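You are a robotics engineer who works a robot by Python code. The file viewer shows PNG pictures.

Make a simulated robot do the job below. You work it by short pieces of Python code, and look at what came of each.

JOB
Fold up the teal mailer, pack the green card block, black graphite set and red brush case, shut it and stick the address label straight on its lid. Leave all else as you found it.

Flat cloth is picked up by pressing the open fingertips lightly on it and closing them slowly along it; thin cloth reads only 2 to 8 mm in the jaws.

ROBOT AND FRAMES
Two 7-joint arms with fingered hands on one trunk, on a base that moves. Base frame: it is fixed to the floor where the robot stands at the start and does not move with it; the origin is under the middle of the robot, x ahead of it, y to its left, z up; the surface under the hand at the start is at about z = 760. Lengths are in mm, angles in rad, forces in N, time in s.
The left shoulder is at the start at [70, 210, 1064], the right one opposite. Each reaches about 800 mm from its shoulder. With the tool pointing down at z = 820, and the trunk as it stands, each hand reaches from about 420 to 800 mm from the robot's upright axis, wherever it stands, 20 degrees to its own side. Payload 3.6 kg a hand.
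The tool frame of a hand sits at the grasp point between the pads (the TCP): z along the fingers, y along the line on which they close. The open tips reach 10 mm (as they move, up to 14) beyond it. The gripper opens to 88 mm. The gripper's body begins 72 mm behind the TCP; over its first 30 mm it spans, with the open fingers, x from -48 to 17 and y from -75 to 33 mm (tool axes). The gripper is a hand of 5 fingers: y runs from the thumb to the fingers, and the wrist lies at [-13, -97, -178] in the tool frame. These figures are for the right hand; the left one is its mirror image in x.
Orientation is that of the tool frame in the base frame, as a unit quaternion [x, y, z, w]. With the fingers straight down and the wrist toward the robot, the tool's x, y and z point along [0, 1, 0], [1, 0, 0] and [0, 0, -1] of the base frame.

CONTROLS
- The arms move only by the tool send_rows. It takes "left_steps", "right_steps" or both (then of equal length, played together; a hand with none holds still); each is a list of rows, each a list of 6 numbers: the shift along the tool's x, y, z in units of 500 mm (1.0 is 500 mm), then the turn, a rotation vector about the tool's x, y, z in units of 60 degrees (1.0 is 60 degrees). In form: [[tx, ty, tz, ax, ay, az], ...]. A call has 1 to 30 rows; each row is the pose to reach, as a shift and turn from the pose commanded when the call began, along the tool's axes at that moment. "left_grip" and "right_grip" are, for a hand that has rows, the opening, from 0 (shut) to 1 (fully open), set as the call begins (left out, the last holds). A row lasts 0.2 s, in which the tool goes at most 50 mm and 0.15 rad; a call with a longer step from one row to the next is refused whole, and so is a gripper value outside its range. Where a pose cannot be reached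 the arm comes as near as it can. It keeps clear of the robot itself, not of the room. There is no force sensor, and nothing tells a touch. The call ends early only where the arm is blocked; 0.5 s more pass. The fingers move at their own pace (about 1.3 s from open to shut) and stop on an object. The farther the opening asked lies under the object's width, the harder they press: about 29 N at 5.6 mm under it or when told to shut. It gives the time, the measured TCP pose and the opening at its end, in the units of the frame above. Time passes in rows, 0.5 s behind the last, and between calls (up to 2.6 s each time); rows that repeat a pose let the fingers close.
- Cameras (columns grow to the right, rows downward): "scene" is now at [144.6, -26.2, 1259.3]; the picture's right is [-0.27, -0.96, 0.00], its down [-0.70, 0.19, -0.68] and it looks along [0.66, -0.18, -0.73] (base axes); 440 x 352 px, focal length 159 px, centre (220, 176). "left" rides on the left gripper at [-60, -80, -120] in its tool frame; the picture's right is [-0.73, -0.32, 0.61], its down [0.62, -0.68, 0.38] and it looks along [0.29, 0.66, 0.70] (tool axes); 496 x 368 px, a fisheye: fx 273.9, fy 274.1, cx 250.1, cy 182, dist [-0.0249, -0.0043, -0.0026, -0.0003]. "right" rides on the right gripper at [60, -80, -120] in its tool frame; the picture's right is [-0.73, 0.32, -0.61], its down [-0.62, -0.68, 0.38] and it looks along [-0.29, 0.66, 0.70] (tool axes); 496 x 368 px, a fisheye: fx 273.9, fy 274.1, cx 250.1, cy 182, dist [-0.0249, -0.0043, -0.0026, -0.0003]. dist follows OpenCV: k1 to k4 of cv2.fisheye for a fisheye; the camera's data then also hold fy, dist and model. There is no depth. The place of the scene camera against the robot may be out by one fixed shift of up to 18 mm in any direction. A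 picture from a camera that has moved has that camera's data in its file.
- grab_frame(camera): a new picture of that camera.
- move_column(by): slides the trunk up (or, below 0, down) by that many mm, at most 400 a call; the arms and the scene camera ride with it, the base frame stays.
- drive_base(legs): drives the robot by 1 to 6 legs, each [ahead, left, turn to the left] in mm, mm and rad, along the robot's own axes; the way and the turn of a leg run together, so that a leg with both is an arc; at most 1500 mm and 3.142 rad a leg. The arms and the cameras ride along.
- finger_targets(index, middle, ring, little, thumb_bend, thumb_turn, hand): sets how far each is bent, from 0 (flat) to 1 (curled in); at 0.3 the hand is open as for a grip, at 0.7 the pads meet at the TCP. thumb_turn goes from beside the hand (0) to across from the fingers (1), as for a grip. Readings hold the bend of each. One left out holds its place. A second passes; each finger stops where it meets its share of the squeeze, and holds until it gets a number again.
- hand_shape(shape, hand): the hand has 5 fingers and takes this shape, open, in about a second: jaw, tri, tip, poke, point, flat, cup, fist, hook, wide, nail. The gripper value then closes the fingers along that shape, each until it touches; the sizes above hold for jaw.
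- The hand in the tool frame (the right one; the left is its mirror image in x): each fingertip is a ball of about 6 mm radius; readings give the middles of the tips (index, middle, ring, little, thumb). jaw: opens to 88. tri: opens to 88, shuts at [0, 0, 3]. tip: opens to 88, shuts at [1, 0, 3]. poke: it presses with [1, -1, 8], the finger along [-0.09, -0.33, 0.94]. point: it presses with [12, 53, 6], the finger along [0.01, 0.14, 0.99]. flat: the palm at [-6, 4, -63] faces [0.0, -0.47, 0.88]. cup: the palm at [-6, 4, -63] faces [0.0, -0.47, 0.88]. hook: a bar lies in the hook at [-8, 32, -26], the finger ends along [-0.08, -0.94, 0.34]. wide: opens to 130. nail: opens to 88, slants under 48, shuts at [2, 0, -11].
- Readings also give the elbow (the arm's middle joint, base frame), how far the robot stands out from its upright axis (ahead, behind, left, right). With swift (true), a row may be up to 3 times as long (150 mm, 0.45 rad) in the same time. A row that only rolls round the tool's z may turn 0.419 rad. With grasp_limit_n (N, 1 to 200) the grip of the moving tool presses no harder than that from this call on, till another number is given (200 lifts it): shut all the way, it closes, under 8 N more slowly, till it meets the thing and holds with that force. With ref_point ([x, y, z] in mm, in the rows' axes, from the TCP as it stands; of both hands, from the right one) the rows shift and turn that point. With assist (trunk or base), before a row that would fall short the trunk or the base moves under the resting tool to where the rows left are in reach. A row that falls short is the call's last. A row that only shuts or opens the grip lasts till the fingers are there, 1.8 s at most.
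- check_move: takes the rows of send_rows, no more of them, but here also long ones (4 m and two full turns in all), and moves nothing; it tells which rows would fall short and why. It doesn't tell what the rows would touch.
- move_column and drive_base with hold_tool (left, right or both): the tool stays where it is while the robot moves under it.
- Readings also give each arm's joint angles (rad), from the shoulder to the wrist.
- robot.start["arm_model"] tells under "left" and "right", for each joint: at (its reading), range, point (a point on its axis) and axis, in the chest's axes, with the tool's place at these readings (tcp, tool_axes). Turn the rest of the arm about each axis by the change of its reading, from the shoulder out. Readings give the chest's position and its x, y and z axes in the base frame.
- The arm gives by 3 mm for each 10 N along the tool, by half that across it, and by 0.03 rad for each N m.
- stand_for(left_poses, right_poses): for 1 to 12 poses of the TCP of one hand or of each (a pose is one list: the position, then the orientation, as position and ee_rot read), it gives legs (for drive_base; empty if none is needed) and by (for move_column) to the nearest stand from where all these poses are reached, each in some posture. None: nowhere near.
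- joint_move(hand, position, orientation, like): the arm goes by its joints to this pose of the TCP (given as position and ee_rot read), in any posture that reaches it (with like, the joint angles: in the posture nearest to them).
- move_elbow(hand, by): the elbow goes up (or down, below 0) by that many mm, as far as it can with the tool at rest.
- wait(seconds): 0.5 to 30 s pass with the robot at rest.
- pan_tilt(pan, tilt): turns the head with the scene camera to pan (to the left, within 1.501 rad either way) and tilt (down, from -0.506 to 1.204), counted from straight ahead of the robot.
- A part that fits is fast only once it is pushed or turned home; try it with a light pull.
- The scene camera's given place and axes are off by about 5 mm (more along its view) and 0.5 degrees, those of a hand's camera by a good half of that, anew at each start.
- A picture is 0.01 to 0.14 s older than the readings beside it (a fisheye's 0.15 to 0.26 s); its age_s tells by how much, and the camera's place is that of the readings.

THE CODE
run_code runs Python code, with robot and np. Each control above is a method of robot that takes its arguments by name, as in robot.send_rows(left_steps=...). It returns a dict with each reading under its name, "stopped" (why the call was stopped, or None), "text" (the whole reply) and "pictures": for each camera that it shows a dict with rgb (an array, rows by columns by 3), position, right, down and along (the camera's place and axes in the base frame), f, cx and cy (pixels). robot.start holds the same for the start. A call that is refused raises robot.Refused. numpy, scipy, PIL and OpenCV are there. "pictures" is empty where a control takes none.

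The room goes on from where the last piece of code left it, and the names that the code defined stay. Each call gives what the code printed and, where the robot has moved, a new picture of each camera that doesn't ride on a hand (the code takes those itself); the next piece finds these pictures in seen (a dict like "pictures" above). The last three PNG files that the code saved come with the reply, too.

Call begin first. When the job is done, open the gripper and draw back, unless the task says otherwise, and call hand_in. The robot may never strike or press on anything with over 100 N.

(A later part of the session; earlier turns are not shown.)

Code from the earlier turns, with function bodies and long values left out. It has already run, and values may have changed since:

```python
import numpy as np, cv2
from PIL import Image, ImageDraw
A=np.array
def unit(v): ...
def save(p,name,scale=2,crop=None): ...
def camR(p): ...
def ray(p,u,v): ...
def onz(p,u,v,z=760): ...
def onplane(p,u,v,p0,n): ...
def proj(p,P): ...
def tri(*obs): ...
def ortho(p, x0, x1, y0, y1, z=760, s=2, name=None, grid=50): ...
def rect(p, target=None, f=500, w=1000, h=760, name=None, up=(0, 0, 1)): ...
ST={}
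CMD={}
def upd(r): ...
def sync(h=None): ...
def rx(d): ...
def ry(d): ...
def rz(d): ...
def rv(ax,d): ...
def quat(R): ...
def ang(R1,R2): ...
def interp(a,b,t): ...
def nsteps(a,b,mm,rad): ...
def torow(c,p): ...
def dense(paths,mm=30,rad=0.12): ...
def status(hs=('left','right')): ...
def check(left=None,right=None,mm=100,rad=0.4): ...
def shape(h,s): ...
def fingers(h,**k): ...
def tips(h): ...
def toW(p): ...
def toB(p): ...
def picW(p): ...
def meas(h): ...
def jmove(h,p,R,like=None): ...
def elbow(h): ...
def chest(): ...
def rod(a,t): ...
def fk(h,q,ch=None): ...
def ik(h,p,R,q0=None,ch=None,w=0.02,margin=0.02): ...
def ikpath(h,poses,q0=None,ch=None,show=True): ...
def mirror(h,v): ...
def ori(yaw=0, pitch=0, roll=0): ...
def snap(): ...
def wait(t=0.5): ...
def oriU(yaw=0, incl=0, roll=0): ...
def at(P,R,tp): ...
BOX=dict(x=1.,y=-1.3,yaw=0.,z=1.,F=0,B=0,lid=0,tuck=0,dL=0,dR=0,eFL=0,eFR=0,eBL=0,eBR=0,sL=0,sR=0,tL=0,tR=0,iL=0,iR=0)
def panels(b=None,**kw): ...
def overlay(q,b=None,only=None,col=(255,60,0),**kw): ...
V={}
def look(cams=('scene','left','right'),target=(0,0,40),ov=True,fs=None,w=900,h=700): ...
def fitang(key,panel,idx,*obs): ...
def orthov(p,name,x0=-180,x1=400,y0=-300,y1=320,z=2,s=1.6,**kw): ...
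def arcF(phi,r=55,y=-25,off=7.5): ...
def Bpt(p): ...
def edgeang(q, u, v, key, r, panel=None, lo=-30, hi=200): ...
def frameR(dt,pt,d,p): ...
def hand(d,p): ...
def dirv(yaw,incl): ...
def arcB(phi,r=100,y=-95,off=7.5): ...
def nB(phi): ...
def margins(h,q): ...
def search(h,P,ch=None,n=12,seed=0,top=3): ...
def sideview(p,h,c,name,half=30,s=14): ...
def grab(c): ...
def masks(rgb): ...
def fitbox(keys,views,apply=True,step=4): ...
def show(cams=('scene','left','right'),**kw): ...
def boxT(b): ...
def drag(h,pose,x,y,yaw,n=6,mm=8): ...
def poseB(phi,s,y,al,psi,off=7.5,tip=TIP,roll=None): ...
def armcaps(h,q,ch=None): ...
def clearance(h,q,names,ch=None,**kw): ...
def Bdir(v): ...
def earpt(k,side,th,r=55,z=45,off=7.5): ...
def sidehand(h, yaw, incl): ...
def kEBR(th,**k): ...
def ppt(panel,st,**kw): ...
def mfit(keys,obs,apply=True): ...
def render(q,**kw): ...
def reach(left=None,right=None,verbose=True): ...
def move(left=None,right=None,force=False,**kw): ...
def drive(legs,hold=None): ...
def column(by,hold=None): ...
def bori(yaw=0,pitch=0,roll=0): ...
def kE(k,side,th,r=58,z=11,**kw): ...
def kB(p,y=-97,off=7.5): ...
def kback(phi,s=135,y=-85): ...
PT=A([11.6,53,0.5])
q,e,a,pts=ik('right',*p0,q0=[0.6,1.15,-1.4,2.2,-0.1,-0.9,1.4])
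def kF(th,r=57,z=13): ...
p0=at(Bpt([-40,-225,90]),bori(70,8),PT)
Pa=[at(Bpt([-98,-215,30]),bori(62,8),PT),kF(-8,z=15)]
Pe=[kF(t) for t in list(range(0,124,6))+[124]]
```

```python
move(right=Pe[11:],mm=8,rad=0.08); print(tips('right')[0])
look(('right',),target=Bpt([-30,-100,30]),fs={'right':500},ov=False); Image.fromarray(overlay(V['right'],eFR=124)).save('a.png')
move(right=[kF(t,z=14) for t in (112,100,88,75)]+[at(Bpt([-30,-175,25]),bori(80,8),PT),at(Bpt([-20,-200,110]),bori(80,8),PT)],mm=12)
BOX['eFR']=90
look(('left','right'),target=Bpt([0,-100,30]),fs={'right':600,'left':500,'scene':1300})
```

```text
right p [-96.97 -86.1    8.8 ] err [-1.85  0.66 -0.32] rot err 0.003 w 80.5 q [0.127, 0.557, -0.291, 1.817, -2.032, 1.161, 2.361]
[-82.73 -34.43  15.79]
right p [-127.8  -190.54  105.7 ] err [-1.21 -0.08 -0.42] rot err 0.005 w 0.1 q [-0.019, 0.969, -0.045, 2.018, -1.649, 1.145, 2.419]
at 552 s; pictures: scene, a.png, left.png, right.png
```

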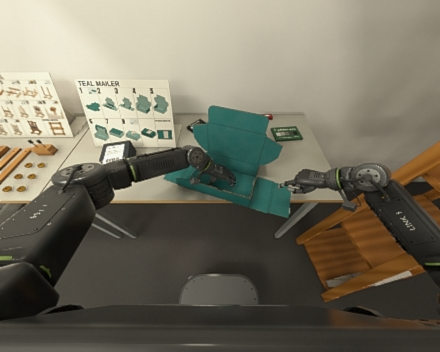

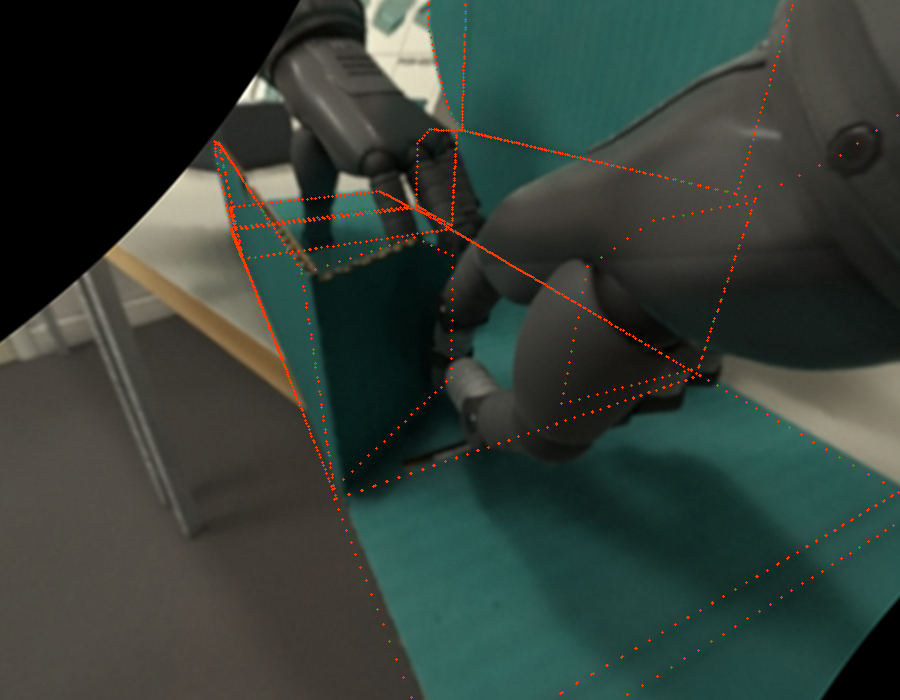

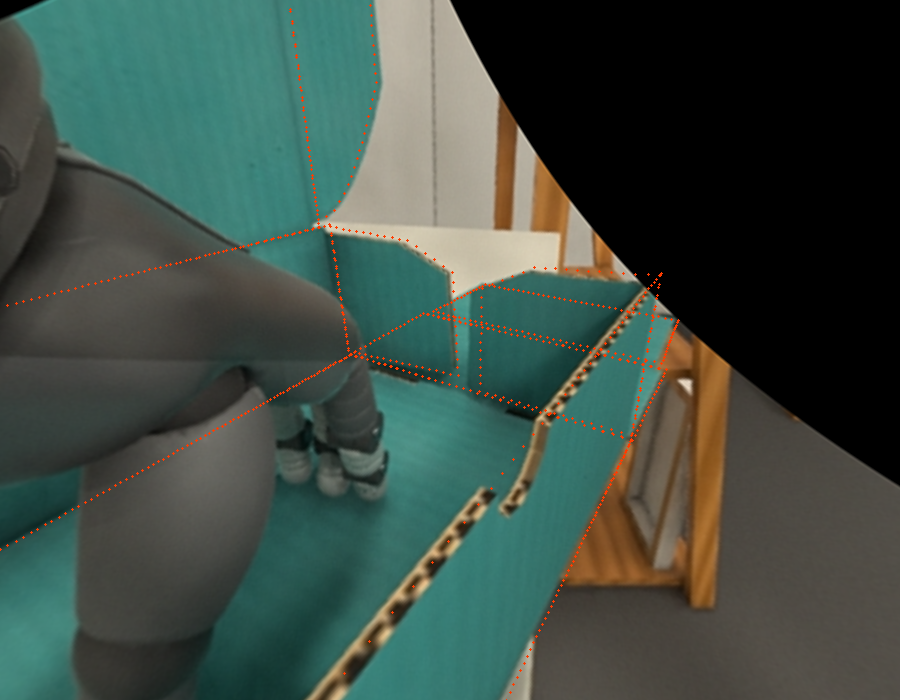

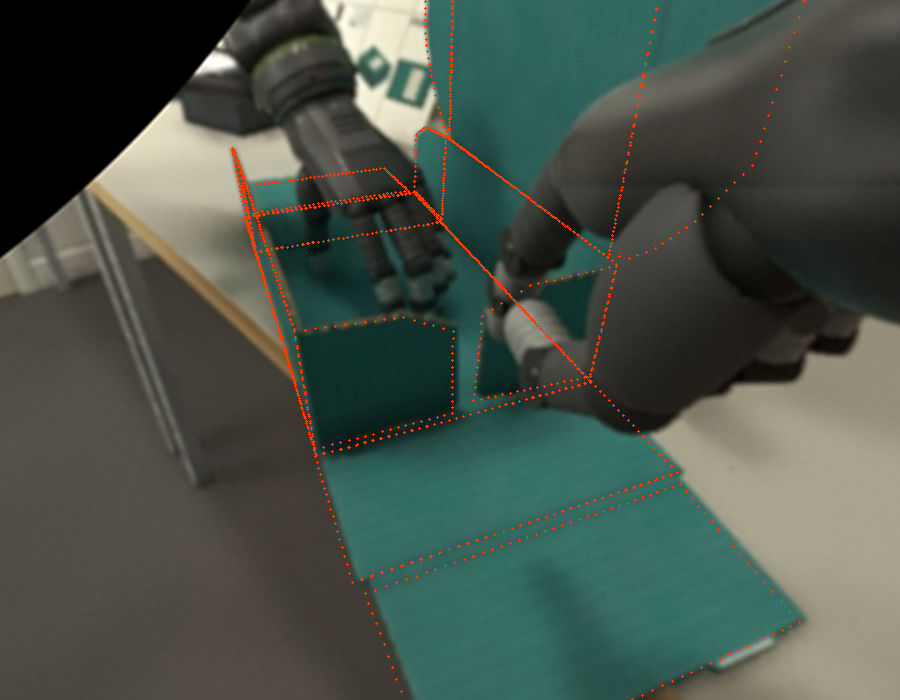

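```python
BOX.update(eFR=86,F=91,B=88,lid=1)
p,R=CMD['left']; HL=Bpt([-18,50,0]); HL[2]=3; RLh=bori(-70)
move(left=[(p+A([0,0,26]),R),(HL+A([0,0,26]),RLh)],mm=12); move(left=(HL,RLh),mm=6)
def sidept(side,u,z,x=0): return Bpt([x,(119-u)*(1 if side=='L' else -1),z])
def kS(phi,side='R',r=127,x=None,off=7.5):
    a=np.radians(phi); sg=1 if side=='R' else -1
    if x is None: x=np.interp(phi,[5,40],[-42,-12])
    return at(sidept(side,-r*np.cos(a)-off*np.sin(a),r*np.sin(a)-off*np.cos(a),x),rz(BOX['yaw'])@oriU(sg*85,5),mirror('right' if side=='R' else 'left',[-9,50,3]))
Pa=[kS(20,r=200,x=-45),kS(-4,r=190),kS(-5)]
Ps=[kS(p) for p in range(0,101,5)]
out=search('right',Pa+Ps[::7]+[Ps[-1]],n=14)
```

```text
left p [-28.12  95.98  29.5 ] err [-1.66 -0.36  0.5 ] rot err 0.007 w 86.6 q [1.147, 0.471, -1.536, 1.333, 1.747, -0.857, -0.908]
left p [-27.04  94.22  10.3 ] err [-0.58 -2.12  7.3 ] rot err 0.020 w 85.9 q [1.098, 0.449, -1.517, 1.271, 1.758, -0.838, -0.979]
margin 0.46
    [ 0.81  1.63 -1.46  1.94 -0.65  0.6  -1.63] elb [-470. -446.  400.] wr [-243. -385.  226.]
    [ 0.62  1.44 -1.43  1.73 -0.51  0.54 -1.89] elb [-438. -439.  353.] wr [-240. -385.  144.]
    [ 0.71  1.35 -1.48  1.82 -0.78  0.41 -1.57] elb [-416. -431.  335.] wr [-219. -325.  146.]
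    [ 0.69  1.38 -1.44  1.85 -0.81  0.43 -1.52] elb [-421. -433.  340.] wr [-219. -326.  158.]
    [ 0.84  1.42 -1.36  1.95 -1.02  0.55 -1.17] elb [-422. -437.  361.] wr [-189. -317.  232.]
    [ 0.98  1.34 -1.33  2.05 -1.3   0.62 -0.75] elb [-395. -430.  356.] wr [-165. -264.  282.]
    [ 1.05  1.16 -1.34  2.05 -1.55  0.65 -0.44] elb [-348. -408.  336.] wr [-144. -202.  291.]
margin 0.46
    [-0.19  1.69 -0.54  1.94 -0.44  0.54 -1.81] elb [-452. -444.  423.] wr [-243. -385.  226.]
    [-0.05  1.38 -0.67  1.73 -0.76  0.61 -1.71] elb [-461. -436.  329.] wr [-240. -385.  144.]
    [ 0.14  1.28 -0.79  1.82 -1.08  0.55 -1.36] elb [-445. -426.  302.] wr [-219. -325.  146.]
    [ 0.14  1.31 -0.79  1.85 -1.08  0.54 -1.34] elb [-446. -429.  311.] wr [-219. -326.  158.]
    [ 0.3   1.37 -0.75  1.95 -1.16  0.65 -1.08] elb [-436. -435.  334.] wr [-189. -317.  232.]
    [ 0.51  1.26 -0.78  2.05 -1.42  0.77 -0.7 ] elb [-407. -424.  318.] wr [-165. -264.  282.]
    [ 0.69  1.08 -0.9   2.05 -1.64  0.83 -0.44] elb [-362. -398.  289.] wr [-144. -202.  291.]
margin 0.31
    [ 1.06  1.63 -1.7   1.94  2.46 -0.61  1.53] elb [-473. -446.  397.] wr [-243. -385.  226.]
    [ 0.31  1.43 -1.09  1.73  2.54 -0.56  1.32] elb [-447. -438.  344.] wr [-240. -385.  144.]
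    [ 0.3   1.32 -1.    1.82  2.15 -0.5   1.72] elb [-435. -429.  314.] wr [-219. -325.  147.]
    [ 0.2   1.33 -0.86  1.85  2.1  -0.53  1.78] elb [-443. -430.  315.] wr [-219. -326.  158.]
    [ 0.33  1.38 -0.78  1.95  1.99 -0.65  2.05] elb [-435. -435.  336.] wr [-189. -317.  232.]
    [ 0.57  1.28 -0.85  2.05  1.74 -0.74  2.43] elb [-406. -426.  324.] wr [-166. -264.  282.]
    [ 0.65  1.07 -0.85  2.05  1.49 -0.85  2.7 ] elb [-363. -396.  284.] wr [-144. -202.  291.]
at 558 s; pictures: scene
```

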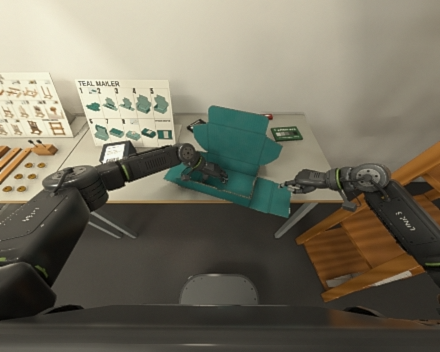

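```python
p0=(Bpt([-30,-290,140]),Pa[0][1])
move(right=(Bpt([-30,-290,140]),bori(80,15))); shape('right','jaw')
q,e,a,pts=ik('right',*p0,q0=out[1][1][0]); print(q,e)
jmove('right',*p0,like=q)
print(reach(right=Pa+Ps))
move(right=Pa,mm=15,rg=1); print(tips('right'))
look(target=Bpt([0,-170,30]),fs={'right':500,'left':500,'scene':1100})
```

```text
right p [-150.5  -219.99  144.  ] err [-0.34  0.6   1.  ] rot err 0.011 w 0.1 q [-0.264, 0.99, 0.276, 2.056, -1.431, 1.148, 2.279]
right jaw [0.3, 0.33, 0.38, 0.45, 0.35, 0.96] [[5.4, 50.1, 1.8], [-9.7, 46.2, 4.4], [-22.9, 40.9, 1.2], [-35.4, 37.1, -12.3], [1.0, -47.2, 1.9]]
[-0.18  1.73 -0.48  2.   -0.5   0.53 -1.66] 8.675616570534603e-05
right p [-149.41 -221.64  142.5 ] err [ 0.75 -1.06 -0.5 ] rot err 0.003 w 80.2 q [-0.164, 1.737, -0.496, 2.007, -0.485, 0.531, -1.682]
True
right p [-137.74 -178.11   35.2 ] err [ 0.07 -1.63  0.67] rot err 0.004 w 80.2 q [0.072, 1.267, -0.712, 1.827, -1.117, 0.569, -1.346]
[[-133.99 -182.55  -14.89]
 [-146.23 -175.15  -15.49]
 [-160.44 -171.9   -14.8 ]
 [-179.95 -180.97  -11.24]
 [-135.75 -173.33   84.54]]
at 571 s; pictures: scene, scene.png, left.png, right.png
```

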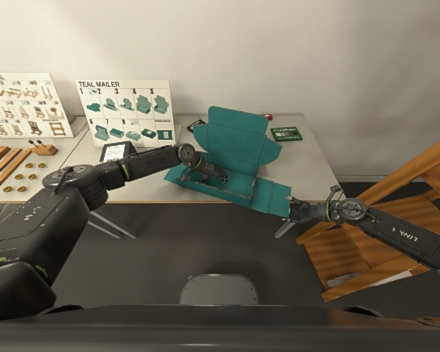

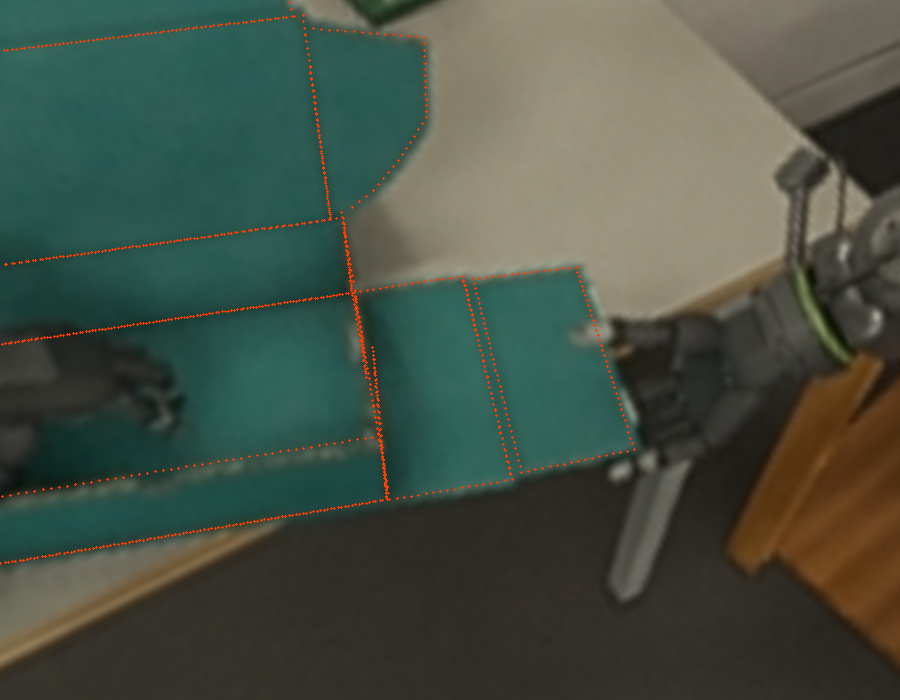

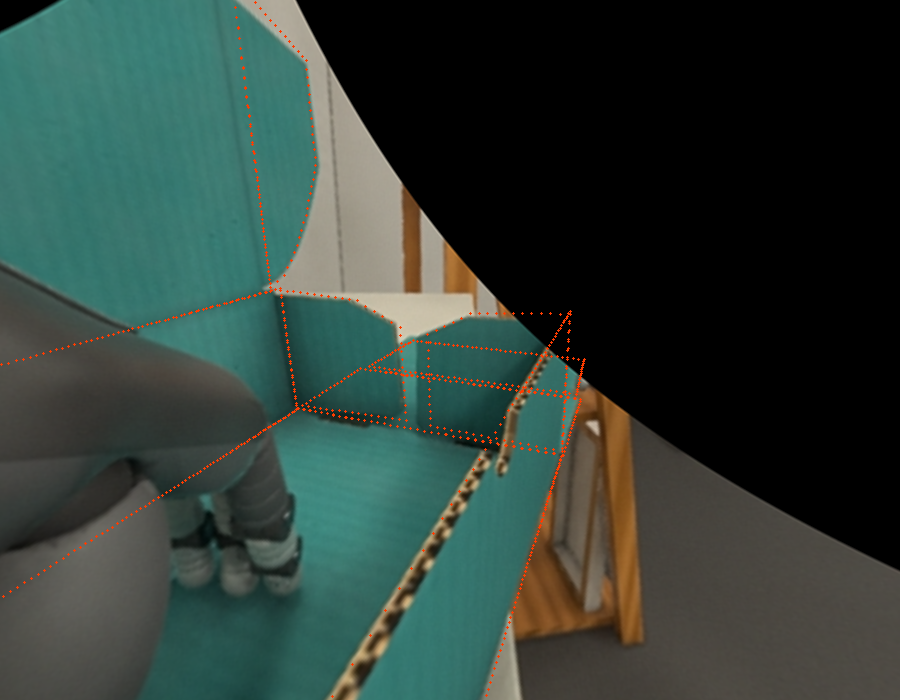

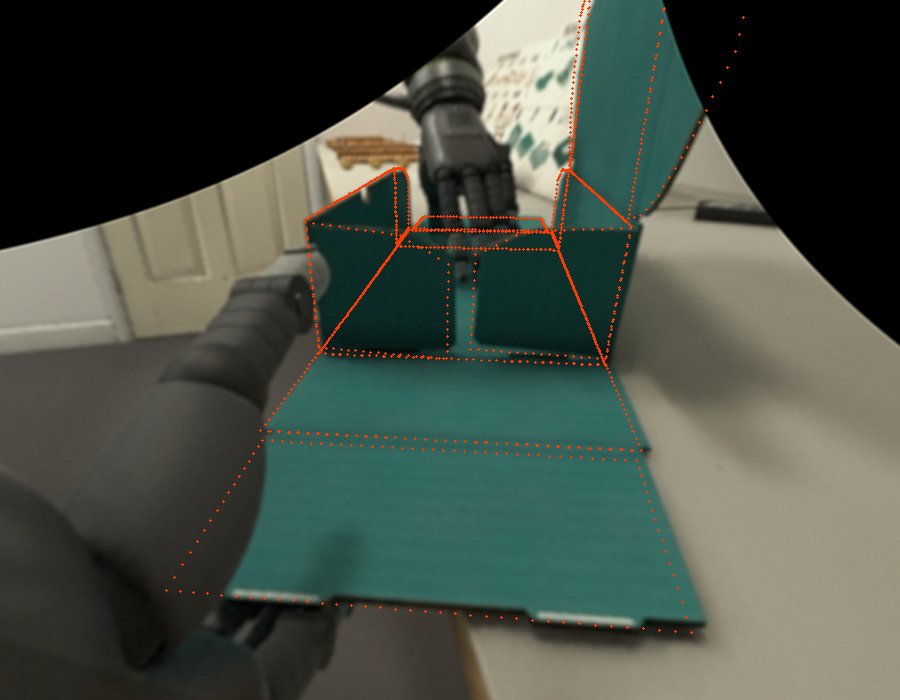

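```python
move(right=Ps[:-1],mm=12,rad=0.08); print(tips('right'))
look(target=Bpt([0,-110,70]),fs={'right':500,'left':420,'scene':1300},ov=False); show(sR=85,tR=10,iR=10)
```

```text
right p [-67.33 -63.63 180.5 ] err [-0.63  0.57  0.26] rot err 0.005 w 79.7 q [0.562, 1.075, -0.749, 2.063, -1.641, 0.89, -0.483]
[[ -63.55  -68.23  130.43]
 [ -75.8   -60.84  129.79]
 [ -90.02  -57.61  130.47]
 [-109.52  -66.7   134.05]
 [ -65.38  -58.7   229.82]]
at 581 s; pictures: scene, scene.png, left.png, right.png
```

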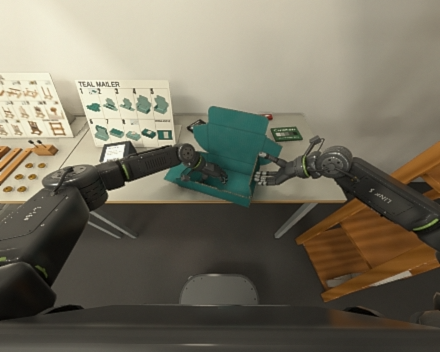

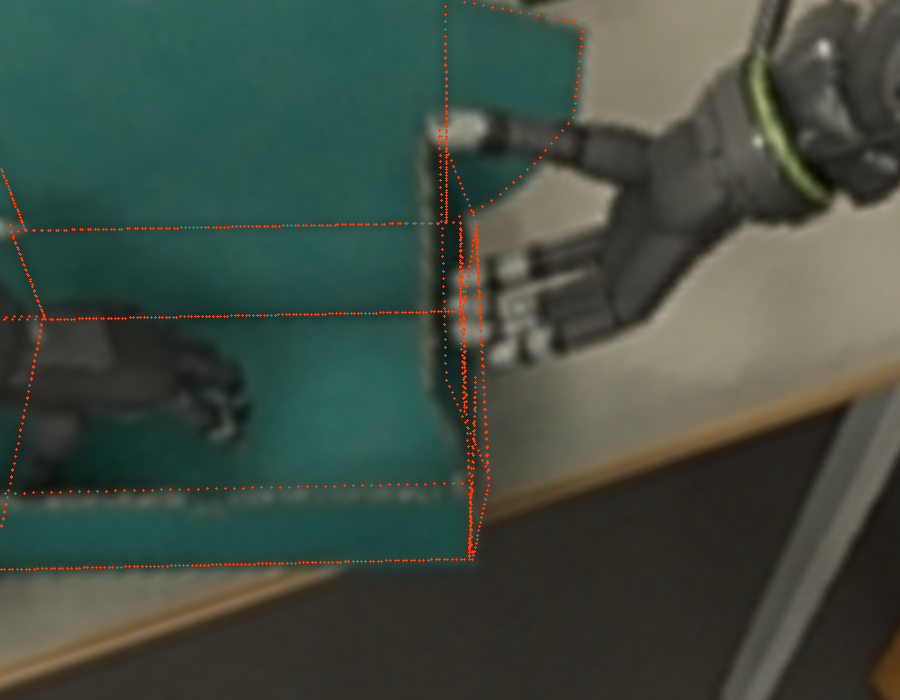

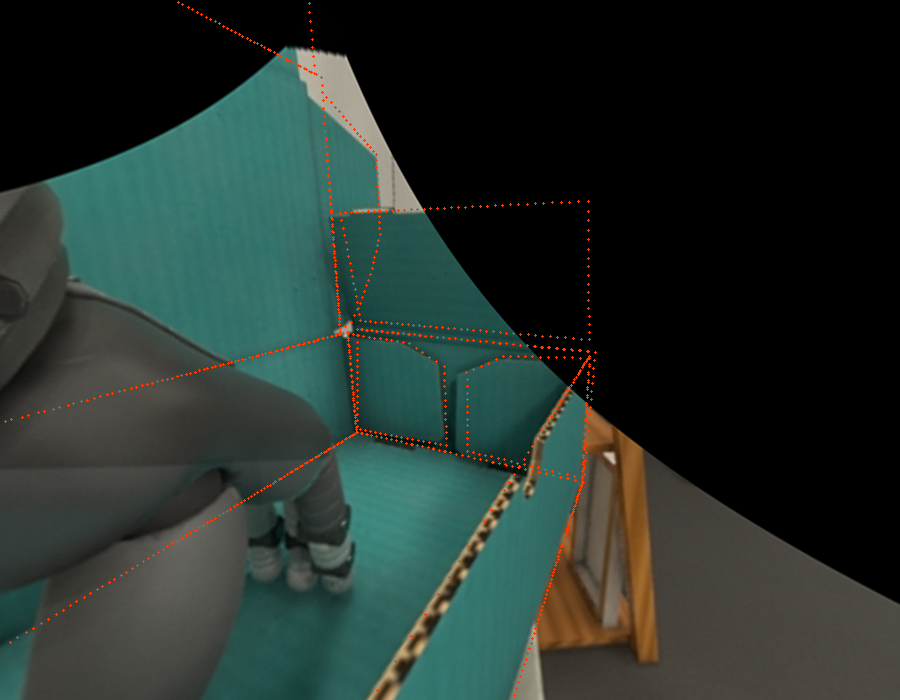

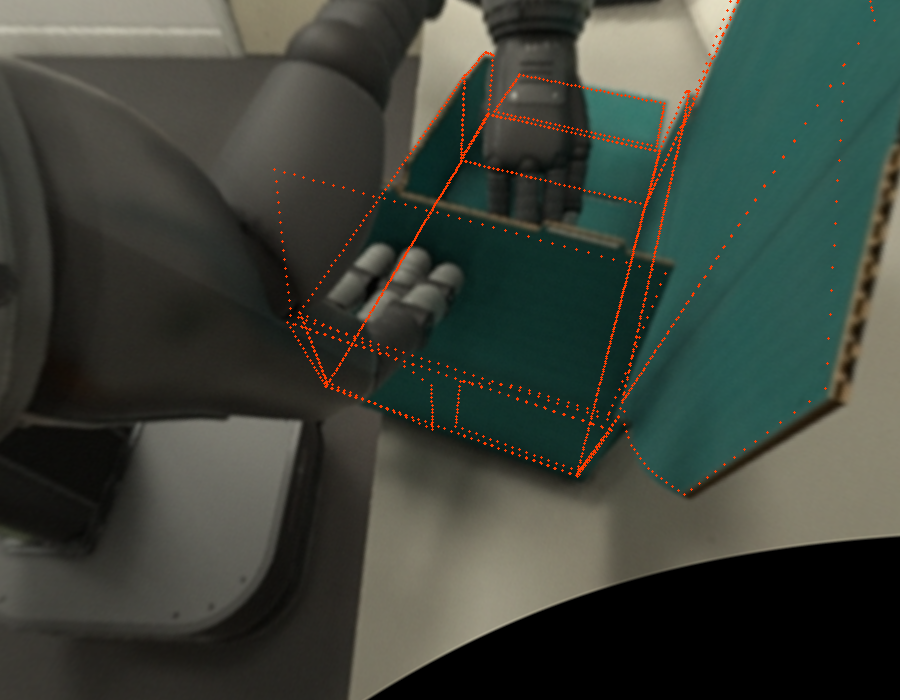

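```python
def rollpt(b,r=52,off=7.5):
    a=np.radians(b); return (6.5*np.sin(a/2)+r*np.sin(a)-off*np.cos(a), 74+6.5*np.cos(a/2)+r*np.cos(a)+off*np.sin(a))
def kU(b,side='R'):
    sg=1 if side=='R' else -1; u,z=rollpt(b,48)
    return at(sidept(side,u,z,-5),rz(BOX['yaw'])@oriU(sg*85,np.interp(b,[20,75],[5,28])),mirror('right' if side=='R' else 'left',[-9,50,3]))
move(right=[kU(b) for b in range(28,76,8)]+[kU(75)],mm=10,rad=0.08)
look(('right',),target=Bpt([0,-110,70]),fs={'right':500},ov=False); Image.fromarray(overlay(V['right'],sR=90,tR=37,iR=38)).save('a.png')
move(right=[kU(b) for b in (55,35)]+[kS(p,x=-10) for p in (90,75,60,50)]+[kS(45,r=185,x=-15)],mm=15,rad=0.1)
look(('right','scene'),target=Bpt([0,-150,70]),fs={'right':500,'left':420,'scene':1300},ov=False); show(('right','scene'),sR=55,tR=5,iR=5)
```

```text
right p [-37.76  -6.25 148.1 ] err [-0.47  0.27  0.72] rot err 0.005 w 79.7 q [0.963, 0.763, -1.079, 1.909, -1.901, 1.319, -0.15]
right p [-115.55 -194.8   179.6 ] err [0.16 0.28 1.02] rot err 0.006 w 79.7 q [0.421, 1.573, -0.799, 2.03, -0.939, 0.682, -1.154]
at 595 s; pictures: scene, a.png, right.png, scene.png
```

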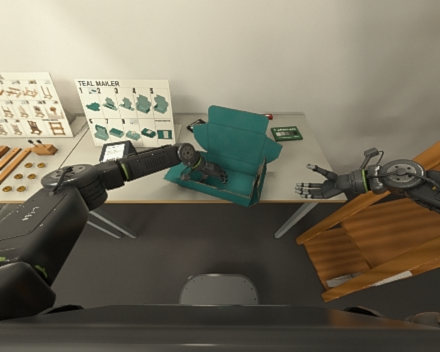

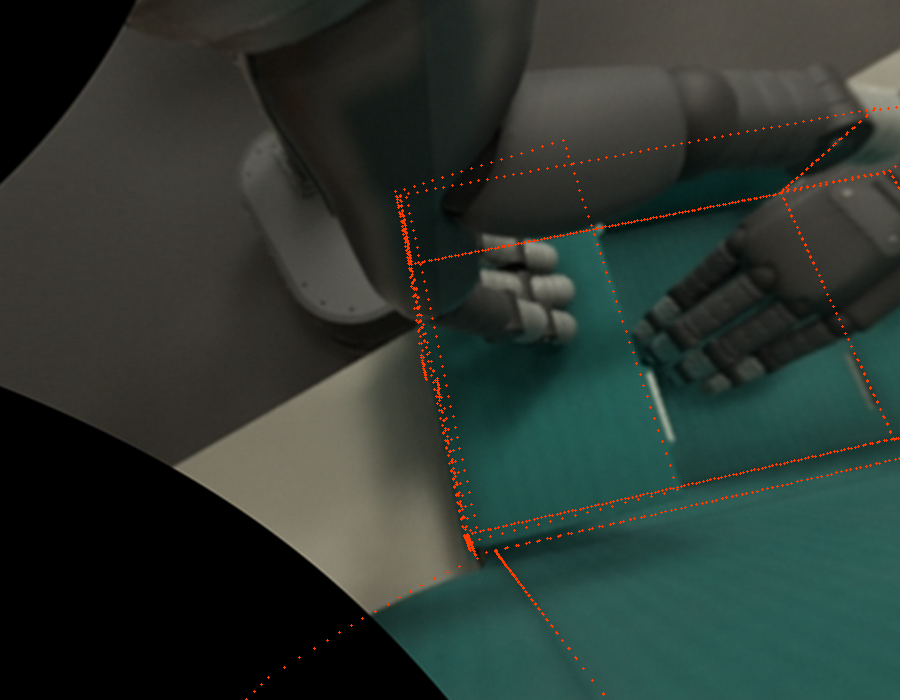

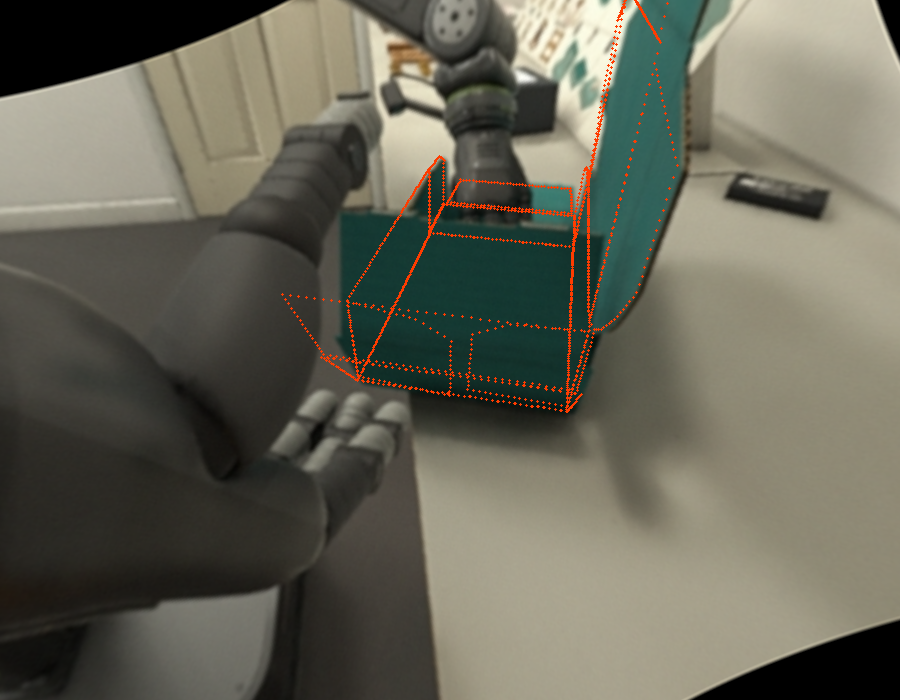

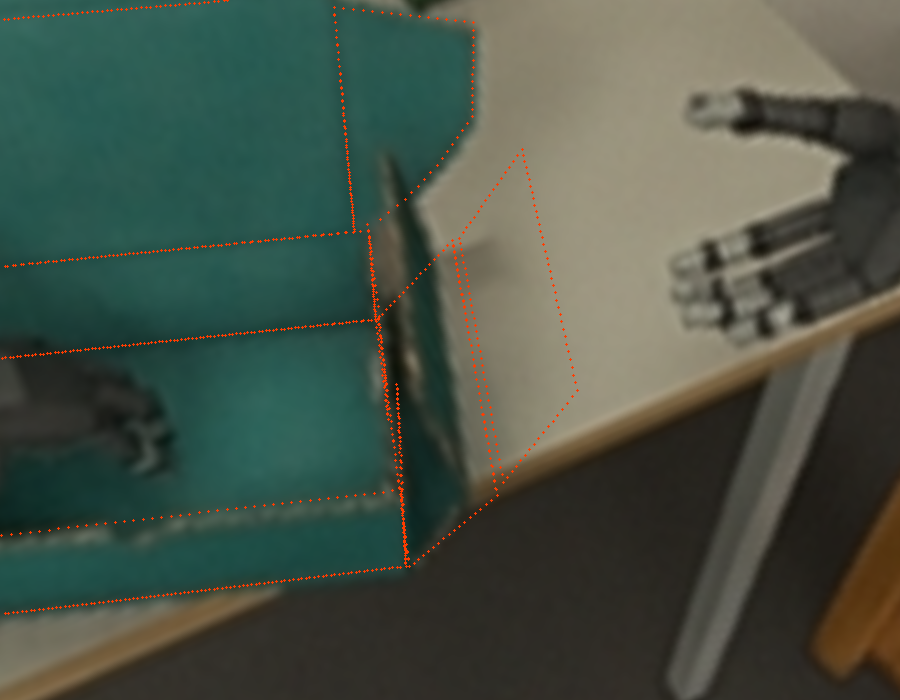

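```python
def jawpose(f,t,side='R',x=-8):
    # f, t: (u,z) of finger tips and thumb tip
    f,t=A(f,float),A(t,float); d=f-t; L=np.linalg.norm(d); pitch=np.degrees(np.arctan2(d[1],d[0])); m=(f+t)/2
    R=bori(90 if side=='R' else -90,pitch)
    return (sidept(side,m[0],m[1],x)-2.5*R[:,2],R),(L-12)/88
def kR(b,side='R',r=None,press=0,ut=-8.0):
    if r is None: r=np.interp(b,[90,180],[52,46])
    f=A(rollpt(b,r,7.5-press))
    if b<90: t=f-77*A([np.cos(np.radians(np.interp(b,[0,90],[38,32]))),np.sin(np.radians(np.interp(b,[0,90],[38,32])))])
    else: t=A([ut,min(np.interp(b,[90,135],[45,41]),f[1])])
    return jawpose(f,t,side)
def kR0(u,z,side='R'):
    f=A([u,z]); return jawpose(f,f-77*A([np.cos(np.radians(38)),np.sin(np.radians(38))]),side)[0]
Pa=[kR0(-110,150),kR0(-55,128),kR0(-20,128)]
Pr=[kR(b)[0] for b in range(10,91,10)]
for b in range(90,181,10): print(b,A(rollpt(b,np.interp(b,[90,180],[52,46]))),round(kR(b)[1],2))
out=search('right',Pa+Pr[::4]+[kR(b)[0] for b in(120,150,180)],n=14)
```

```text
90 [56.6 86.1] 0.73
100 [56.84 76.65] 0.69
110 [55.5  67.45] 0.64
120 [52.68 58.75] 0.58
130 [48.5  50.78] 0.51
140 [43.14 43.76] 0.45
150 [36.77 37.86] 0.37
160 [29.64 33.22] 0.29
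170 [21.96 29.91] 0.2
180 [14. 28.] 0.11
margin 0.37
    [ 0.15  1.29 -0.53  1.7  -0.43  0.92  1.37] elb [-440. -428.  311.] wr [-169. -380.  212.]
    [ 0.29  1.16 -0.66  1.71 -0.57  0.81  1.46] elb [-418. -410.  277.] wr [-151. -328.  190.]
    [ 0.38  1.1  -0.74  1.73 -0.65  0.74  1.54] elb [-402. -401.  266.] wr [-139. -295.  190.]
    [ 0.46  1.07 -0.81  1.75 -0.71  0.69  1.61] elb [-389. -396.  264.] wr [-132. -273.  197.]
    [ 0.57  1.   -0.94  1.74 -0.83  0.61  1.73] elb [-365. -382.  258.] wr [-119. -237.  193.]
    [ 0.61  0.93 -1.03  1.67 -0.89  0.58  1.73] elb [-351. -367.  245.] wr [-112. -216.  169.]
    [ 0.9   0.93 -1.33  1.73 -1.35  0.58  2.29] elb [-314. -365.  281.] wr [-100. -182.  202.]
    [ 0.95  0.85 -1.32  1.73 -1.7   0.82  2.63] elb [-294. -348.  279.] wr [ -88. -148.  221.]
    [ 0.87  0.86 -1.25  1.72 -1.71  0.84  2.58] elb [-305. -351.  269.] wr [ -92. -159.  211.]
margin 0.37
    [ 1.26  1.4  -1.85  1.7   0.    0.86  1.04] elb [-408. -434.  372.] wr [-169. -380.  212.]
    [ 1.09  1.28 -1.69  1.71 -0.01  0.72  1.04] elb [-379. -422.  347.] wr [-151. -328.  190.]
    [ 1.03  1.21 -1.6   1.73 -0.06  0.63  1.1 ] elb [-365. -414.  334.] wr [-139. -295.  190.]
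    [ 1.03  1.17 -1.56  1.75 -0.14  0.57  1.18] elb [-356. -408.  329.] wr [-132. -273.  197.]
    [ 1.05  1.08 -1.58  1.74 -0.25  0.47  1.29] elb [-333. -393.  318.] wr [-119. -237.  193.]
    [ 1.    0.99 -1.57  1.67 -0.32  0.44  1.32] elb [-318. -377.  300.] wr [-112. -216.  169.]
    [ 1.35  0.91 -1.94  1.73 -0.84  0.32  1.99] elb [-278. -362.  349.] wr [-100. -182.  202.]
    [ 1.39  0.83 -1.92  1.73 -1.45  0.52  2.63] elb [-259. -346.  353.] wr [ -88. -148.  221.]
    [ 1.26  0.87 -1.78  1.72 -1.51  0.58  2.6 ] elb [-274. -354.  332.] wr [ -92. -159.  211.]
margin 0.31
    [-0.06  1.01 -0.06  1.7   2.29 -1.1  -1.48] elb [-460. -395.  238.] wr [-169. -380.  212.]
    [ 0.06  0.9  -0.21  1.71  2.16 -1.02 -1.42] elb [-439. -374.  211.] wr [-151. -328.  190.]
    [ 0.13  0.85 -0.28  1.73  2.08 -0.97 -1.35] elb [-424. -361.  200.] wr [-140. -295.  190.]
    [ 0.19  0.82 -0.33  1.75  2.01 -0.93 -1.27] elb [-413. -355.  198.] wr [-132. -273.  197.]
    [ 0.28  0.77 -0.45  1.74  1.89 -0.88 -1.18] elb [-392. -342.  191.] wr [-119. -237.  193.]
    [ 0.31  0.72 -0.52  1.67  1.83 -0.85 -1.2 ] elb [-383. -327.  182.] wr [-112. -216.  169.]
    [ 0.51  0.78 -0.76  1.73  1.51 -0.88 -0.81] elb [-348. -338.  211.] wr [-100. -182.  202.]
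    [ 0.77  0.8  -1.07  1.73  1.35 -0.96 -0.54] elb [-309. -339.  247.] wr [ -88. -148.  221.]
    [ 0.81  0.84 -1.16  1.72  1.4  -0.89 -0.57] elb [-310. -348.  258.] wr [ -92. -159.  211.]
at 595 s; pictures: none, as the robot has not moved
```

```python
p0=kR0(-150,175)
move(right=(p0[0]+A([0,0,20]),CMD['right'][1]))
q,e,a,pts=ik('right',*p0,q0=out[0][1][0]); print(q,e)
jmove('right',*p0,like=q)
print(reach(right=Pa+Pr+[kR(b)[0] for b in(120,150,180)]))
move(right=Pa[:2],mm=20,rg=0.73,grasp_limit_n=15)
move(right=Pa[2:]+Pr,mm=10,rad=0.08); print((tips('right')-Bpt([0,-119,0]))@rz(BOX['yaw']))
BOX.update(sR=90,tR=45,iR=45)
look(target=Bpt([0,-100,60]),fs={'right':500,'left':500,'scene':1400})
```

```text
right p [-134.11 -237.01  177.1 ] err [-1.12  1.12  0.83] rot err 0.004 w 79.7 q [0.4, 1.693, -0.874, 1.97, -0.67, 0.698, -1.456]
[ 0.11  1.45 -0.53  1.68 -0.25  0.99  1.26] 0.00016826269838564394
right p [-132.39 -238.45  155.4 ] err [ 0.61 -0.33 -0.87] rot err 0.004 w 79.7 q [0.178, 1.477, -0.621, 1.702, -0.204, 0.977, 1.23]
True
right p [-101.94 -147.38  108.  ] err [-0.35  1.08 -1.27] rot err 0.005 w 62.5 q [0.293, 1.164, -0.677, 1.719, -0.564, 0.798, 1.445]
right p [-66.06 -45.04  70.4 ] err [-0.76 -0.24 -0.26] rot err 0.004 w 62.9 q [0.574, 0.922, -0.986, 1.688, -0.925, 0.586, 1.751]
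[[-14.21  55.91  85.08]
 [  0.19  57.49  84.7 ]
 [ 14.18  56.62  87.98]
 [ 26.85  48.29  98.84]
 [ -8.55  -9.02  45.01]]
at 612 s; pictures: scene, scene.png, left.png, right.png
```

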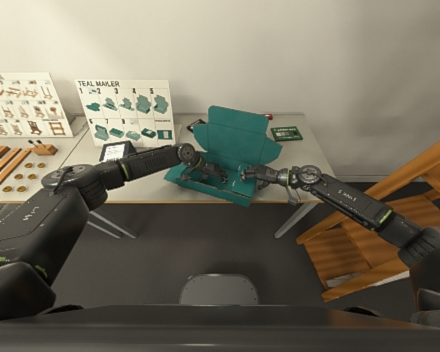

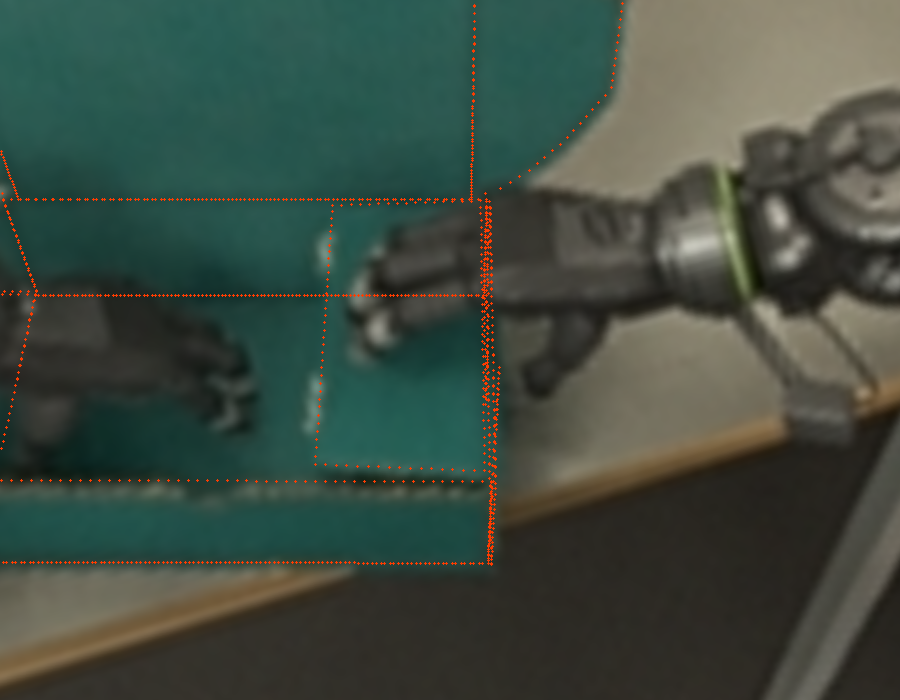

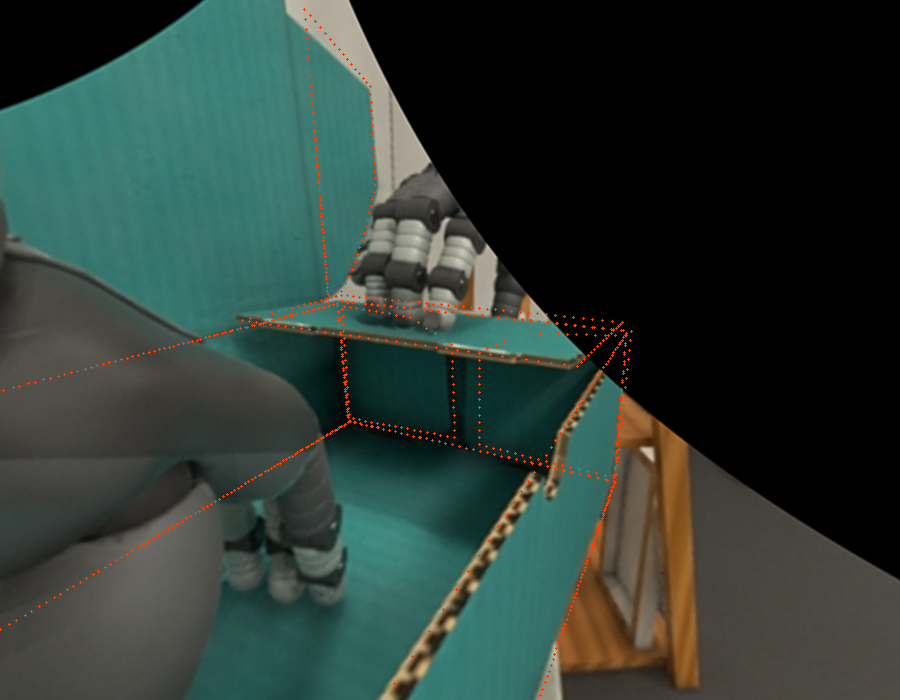

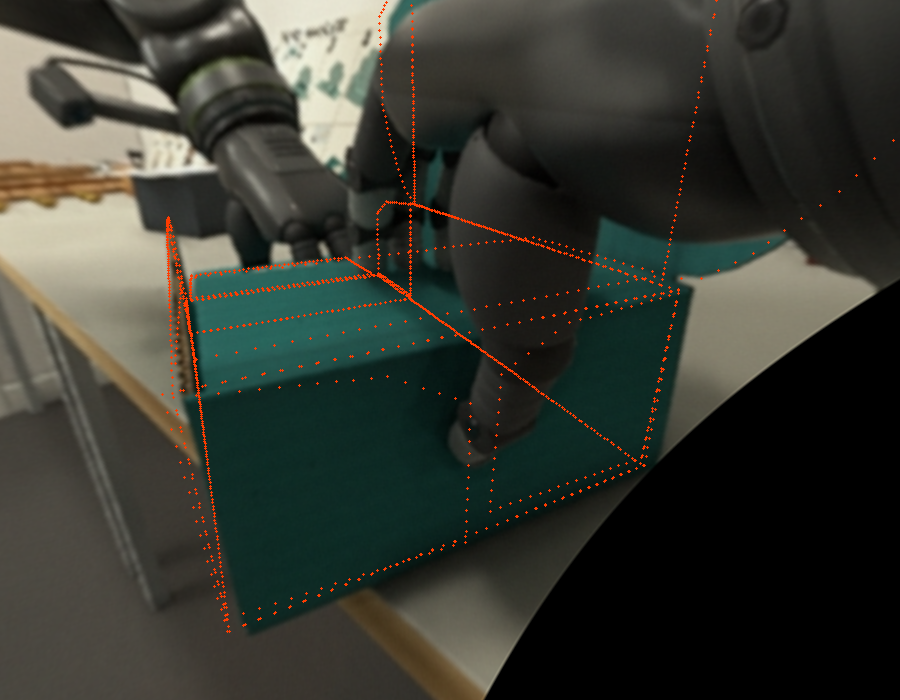

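```python
def rel(h,side): return (tips(h)-Bpt([0,-119 if side=='R' else 119,0]))@rz(BOX['yaw'])
for b in (100,110,120,130,140):
    P_,g=kR(b); move(right=P_,rg=g,mm=5,rad=0.06,quiet=True); r=rel('right','R'); print(b,r[1],r[4],ST['right_grip_width'])
BOX.update(tR=70,iR=70)
look(target=Bpt([0,-100,50]),fs={'right':500,'left':600,'scene':1400})
```

```text
100 [ 1.18 55.24 75.66] [ -7.09 -10.64  43.38] 59.2
110 [ 2.14 50.91 66.03] [-7.68 -8.02 43.56] 50.0
120 [ 2.63 52.8  58.58] [ -7.69 -11.22  41.38] 50.8
130 [ 2.28 47.07 50.53] [-7.89 -8.71 40.99] 42.6
140 [ 2.61 42.27 43.66] [-6.82 -6.84 41.25] 36.9
at 626 s; pictures: scene, scene.png, left.png, right.png
```

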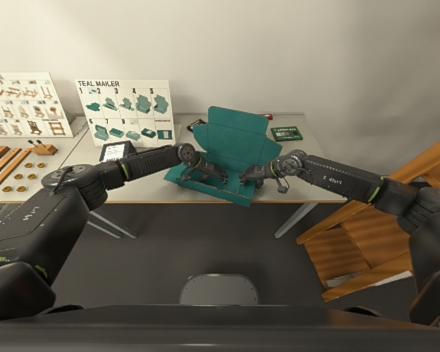

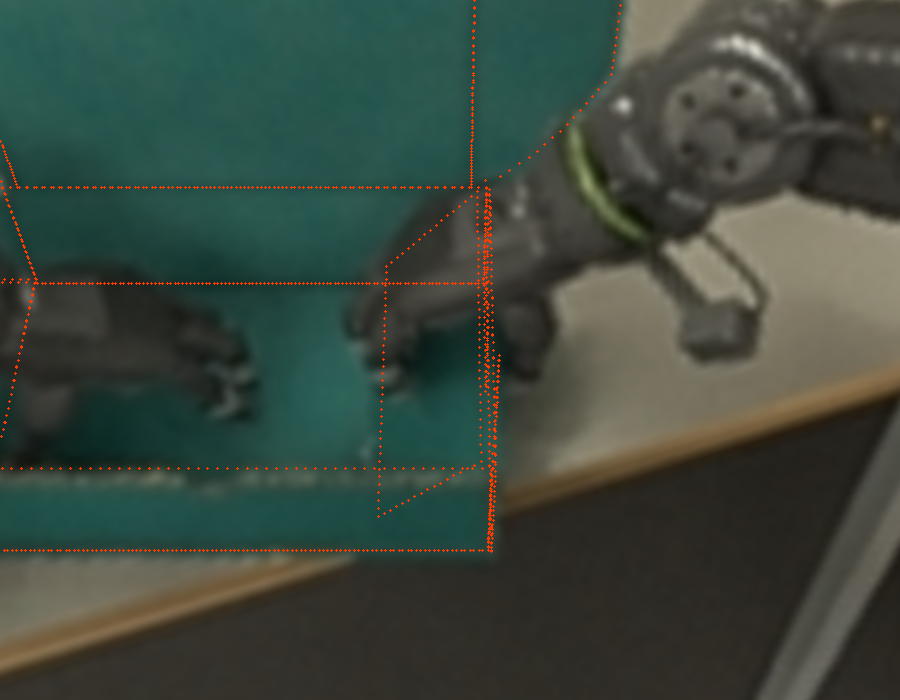

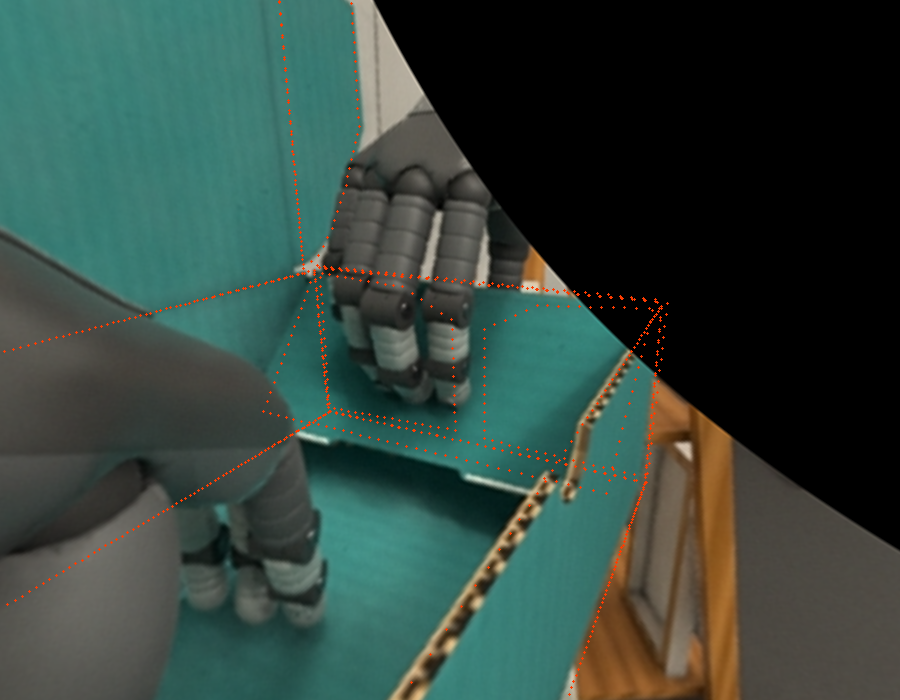

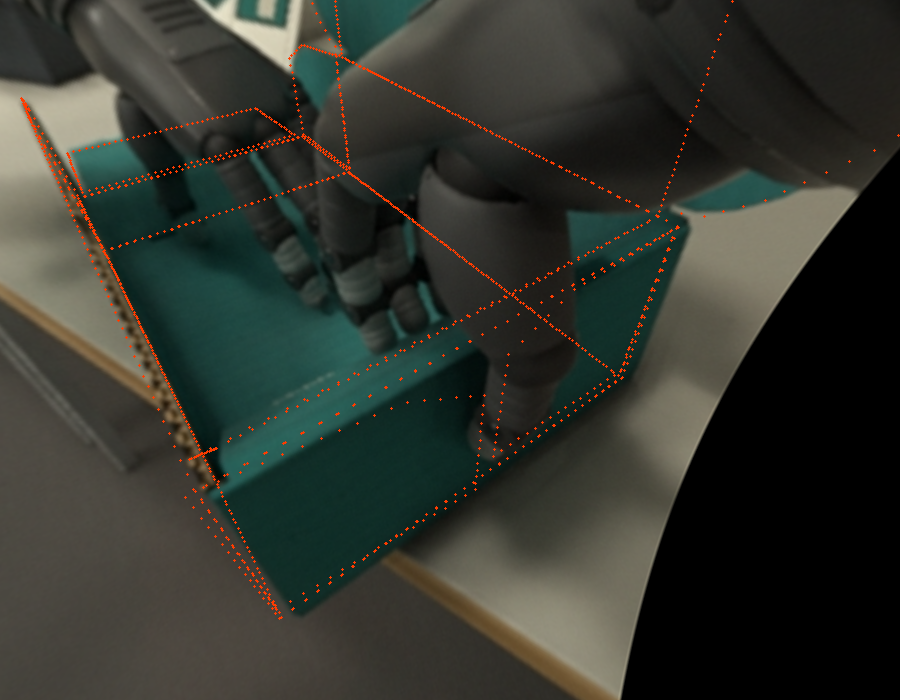

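```python
for b in (148,156,164,172,180):
    P_,g=kR(b,ut=-7); move(right=P_,rg=g,mm=4,rad=0.06,quiet=True); r=rel('right','R'); print(b,r[1],r[4],ST['right_grip_width'])
move(right=(None,None),rg=0,grasp_limit_n=20); wait(0.5); r=rel('right','R'); print(r,ST['right_grip_width'])
BOX.update(tR=90,iR=90)
look(('left','right'),target=Bpt([0,-110,30]),fs={'right':500,'left':800,'scene':1400},ov=False)
```

```text
148 [ 2.08 36.06 39.28] [-7.22 -8.8  40.  ] 33.1
156 [-0.19 28.03 35.67] [-8.15 -8.53 36.84] 24.7
164 [ 1.29 24.72 34.27] [-7.66 -8.13 35.73] 20.6
172 [ 1.87 22.66 31.48] [-8.71 -7.32 32.44] 19.4
180 [ 0.97 23.36 32.83] [-8.05 -6.04 33.42] 18.6
right p [-71.12 -59.49  38.9 ] err [0.61 3.67 5.4 ] rot err 0.006 w 16.9 q [1.012, 0.885, -1.433, 1.745, -1.66, 0.745, 2.62]
[[-13.27  21.77  33.05]
 [  0.83  22.59  32.9 ]
 [ 14.72  22.4   35.65]
 [ 27.29  19.07  46.28]
 [ -7.03  -7.12  33.44]] 16.8
at 641 s; pictures: scene, left.png, right.png
```

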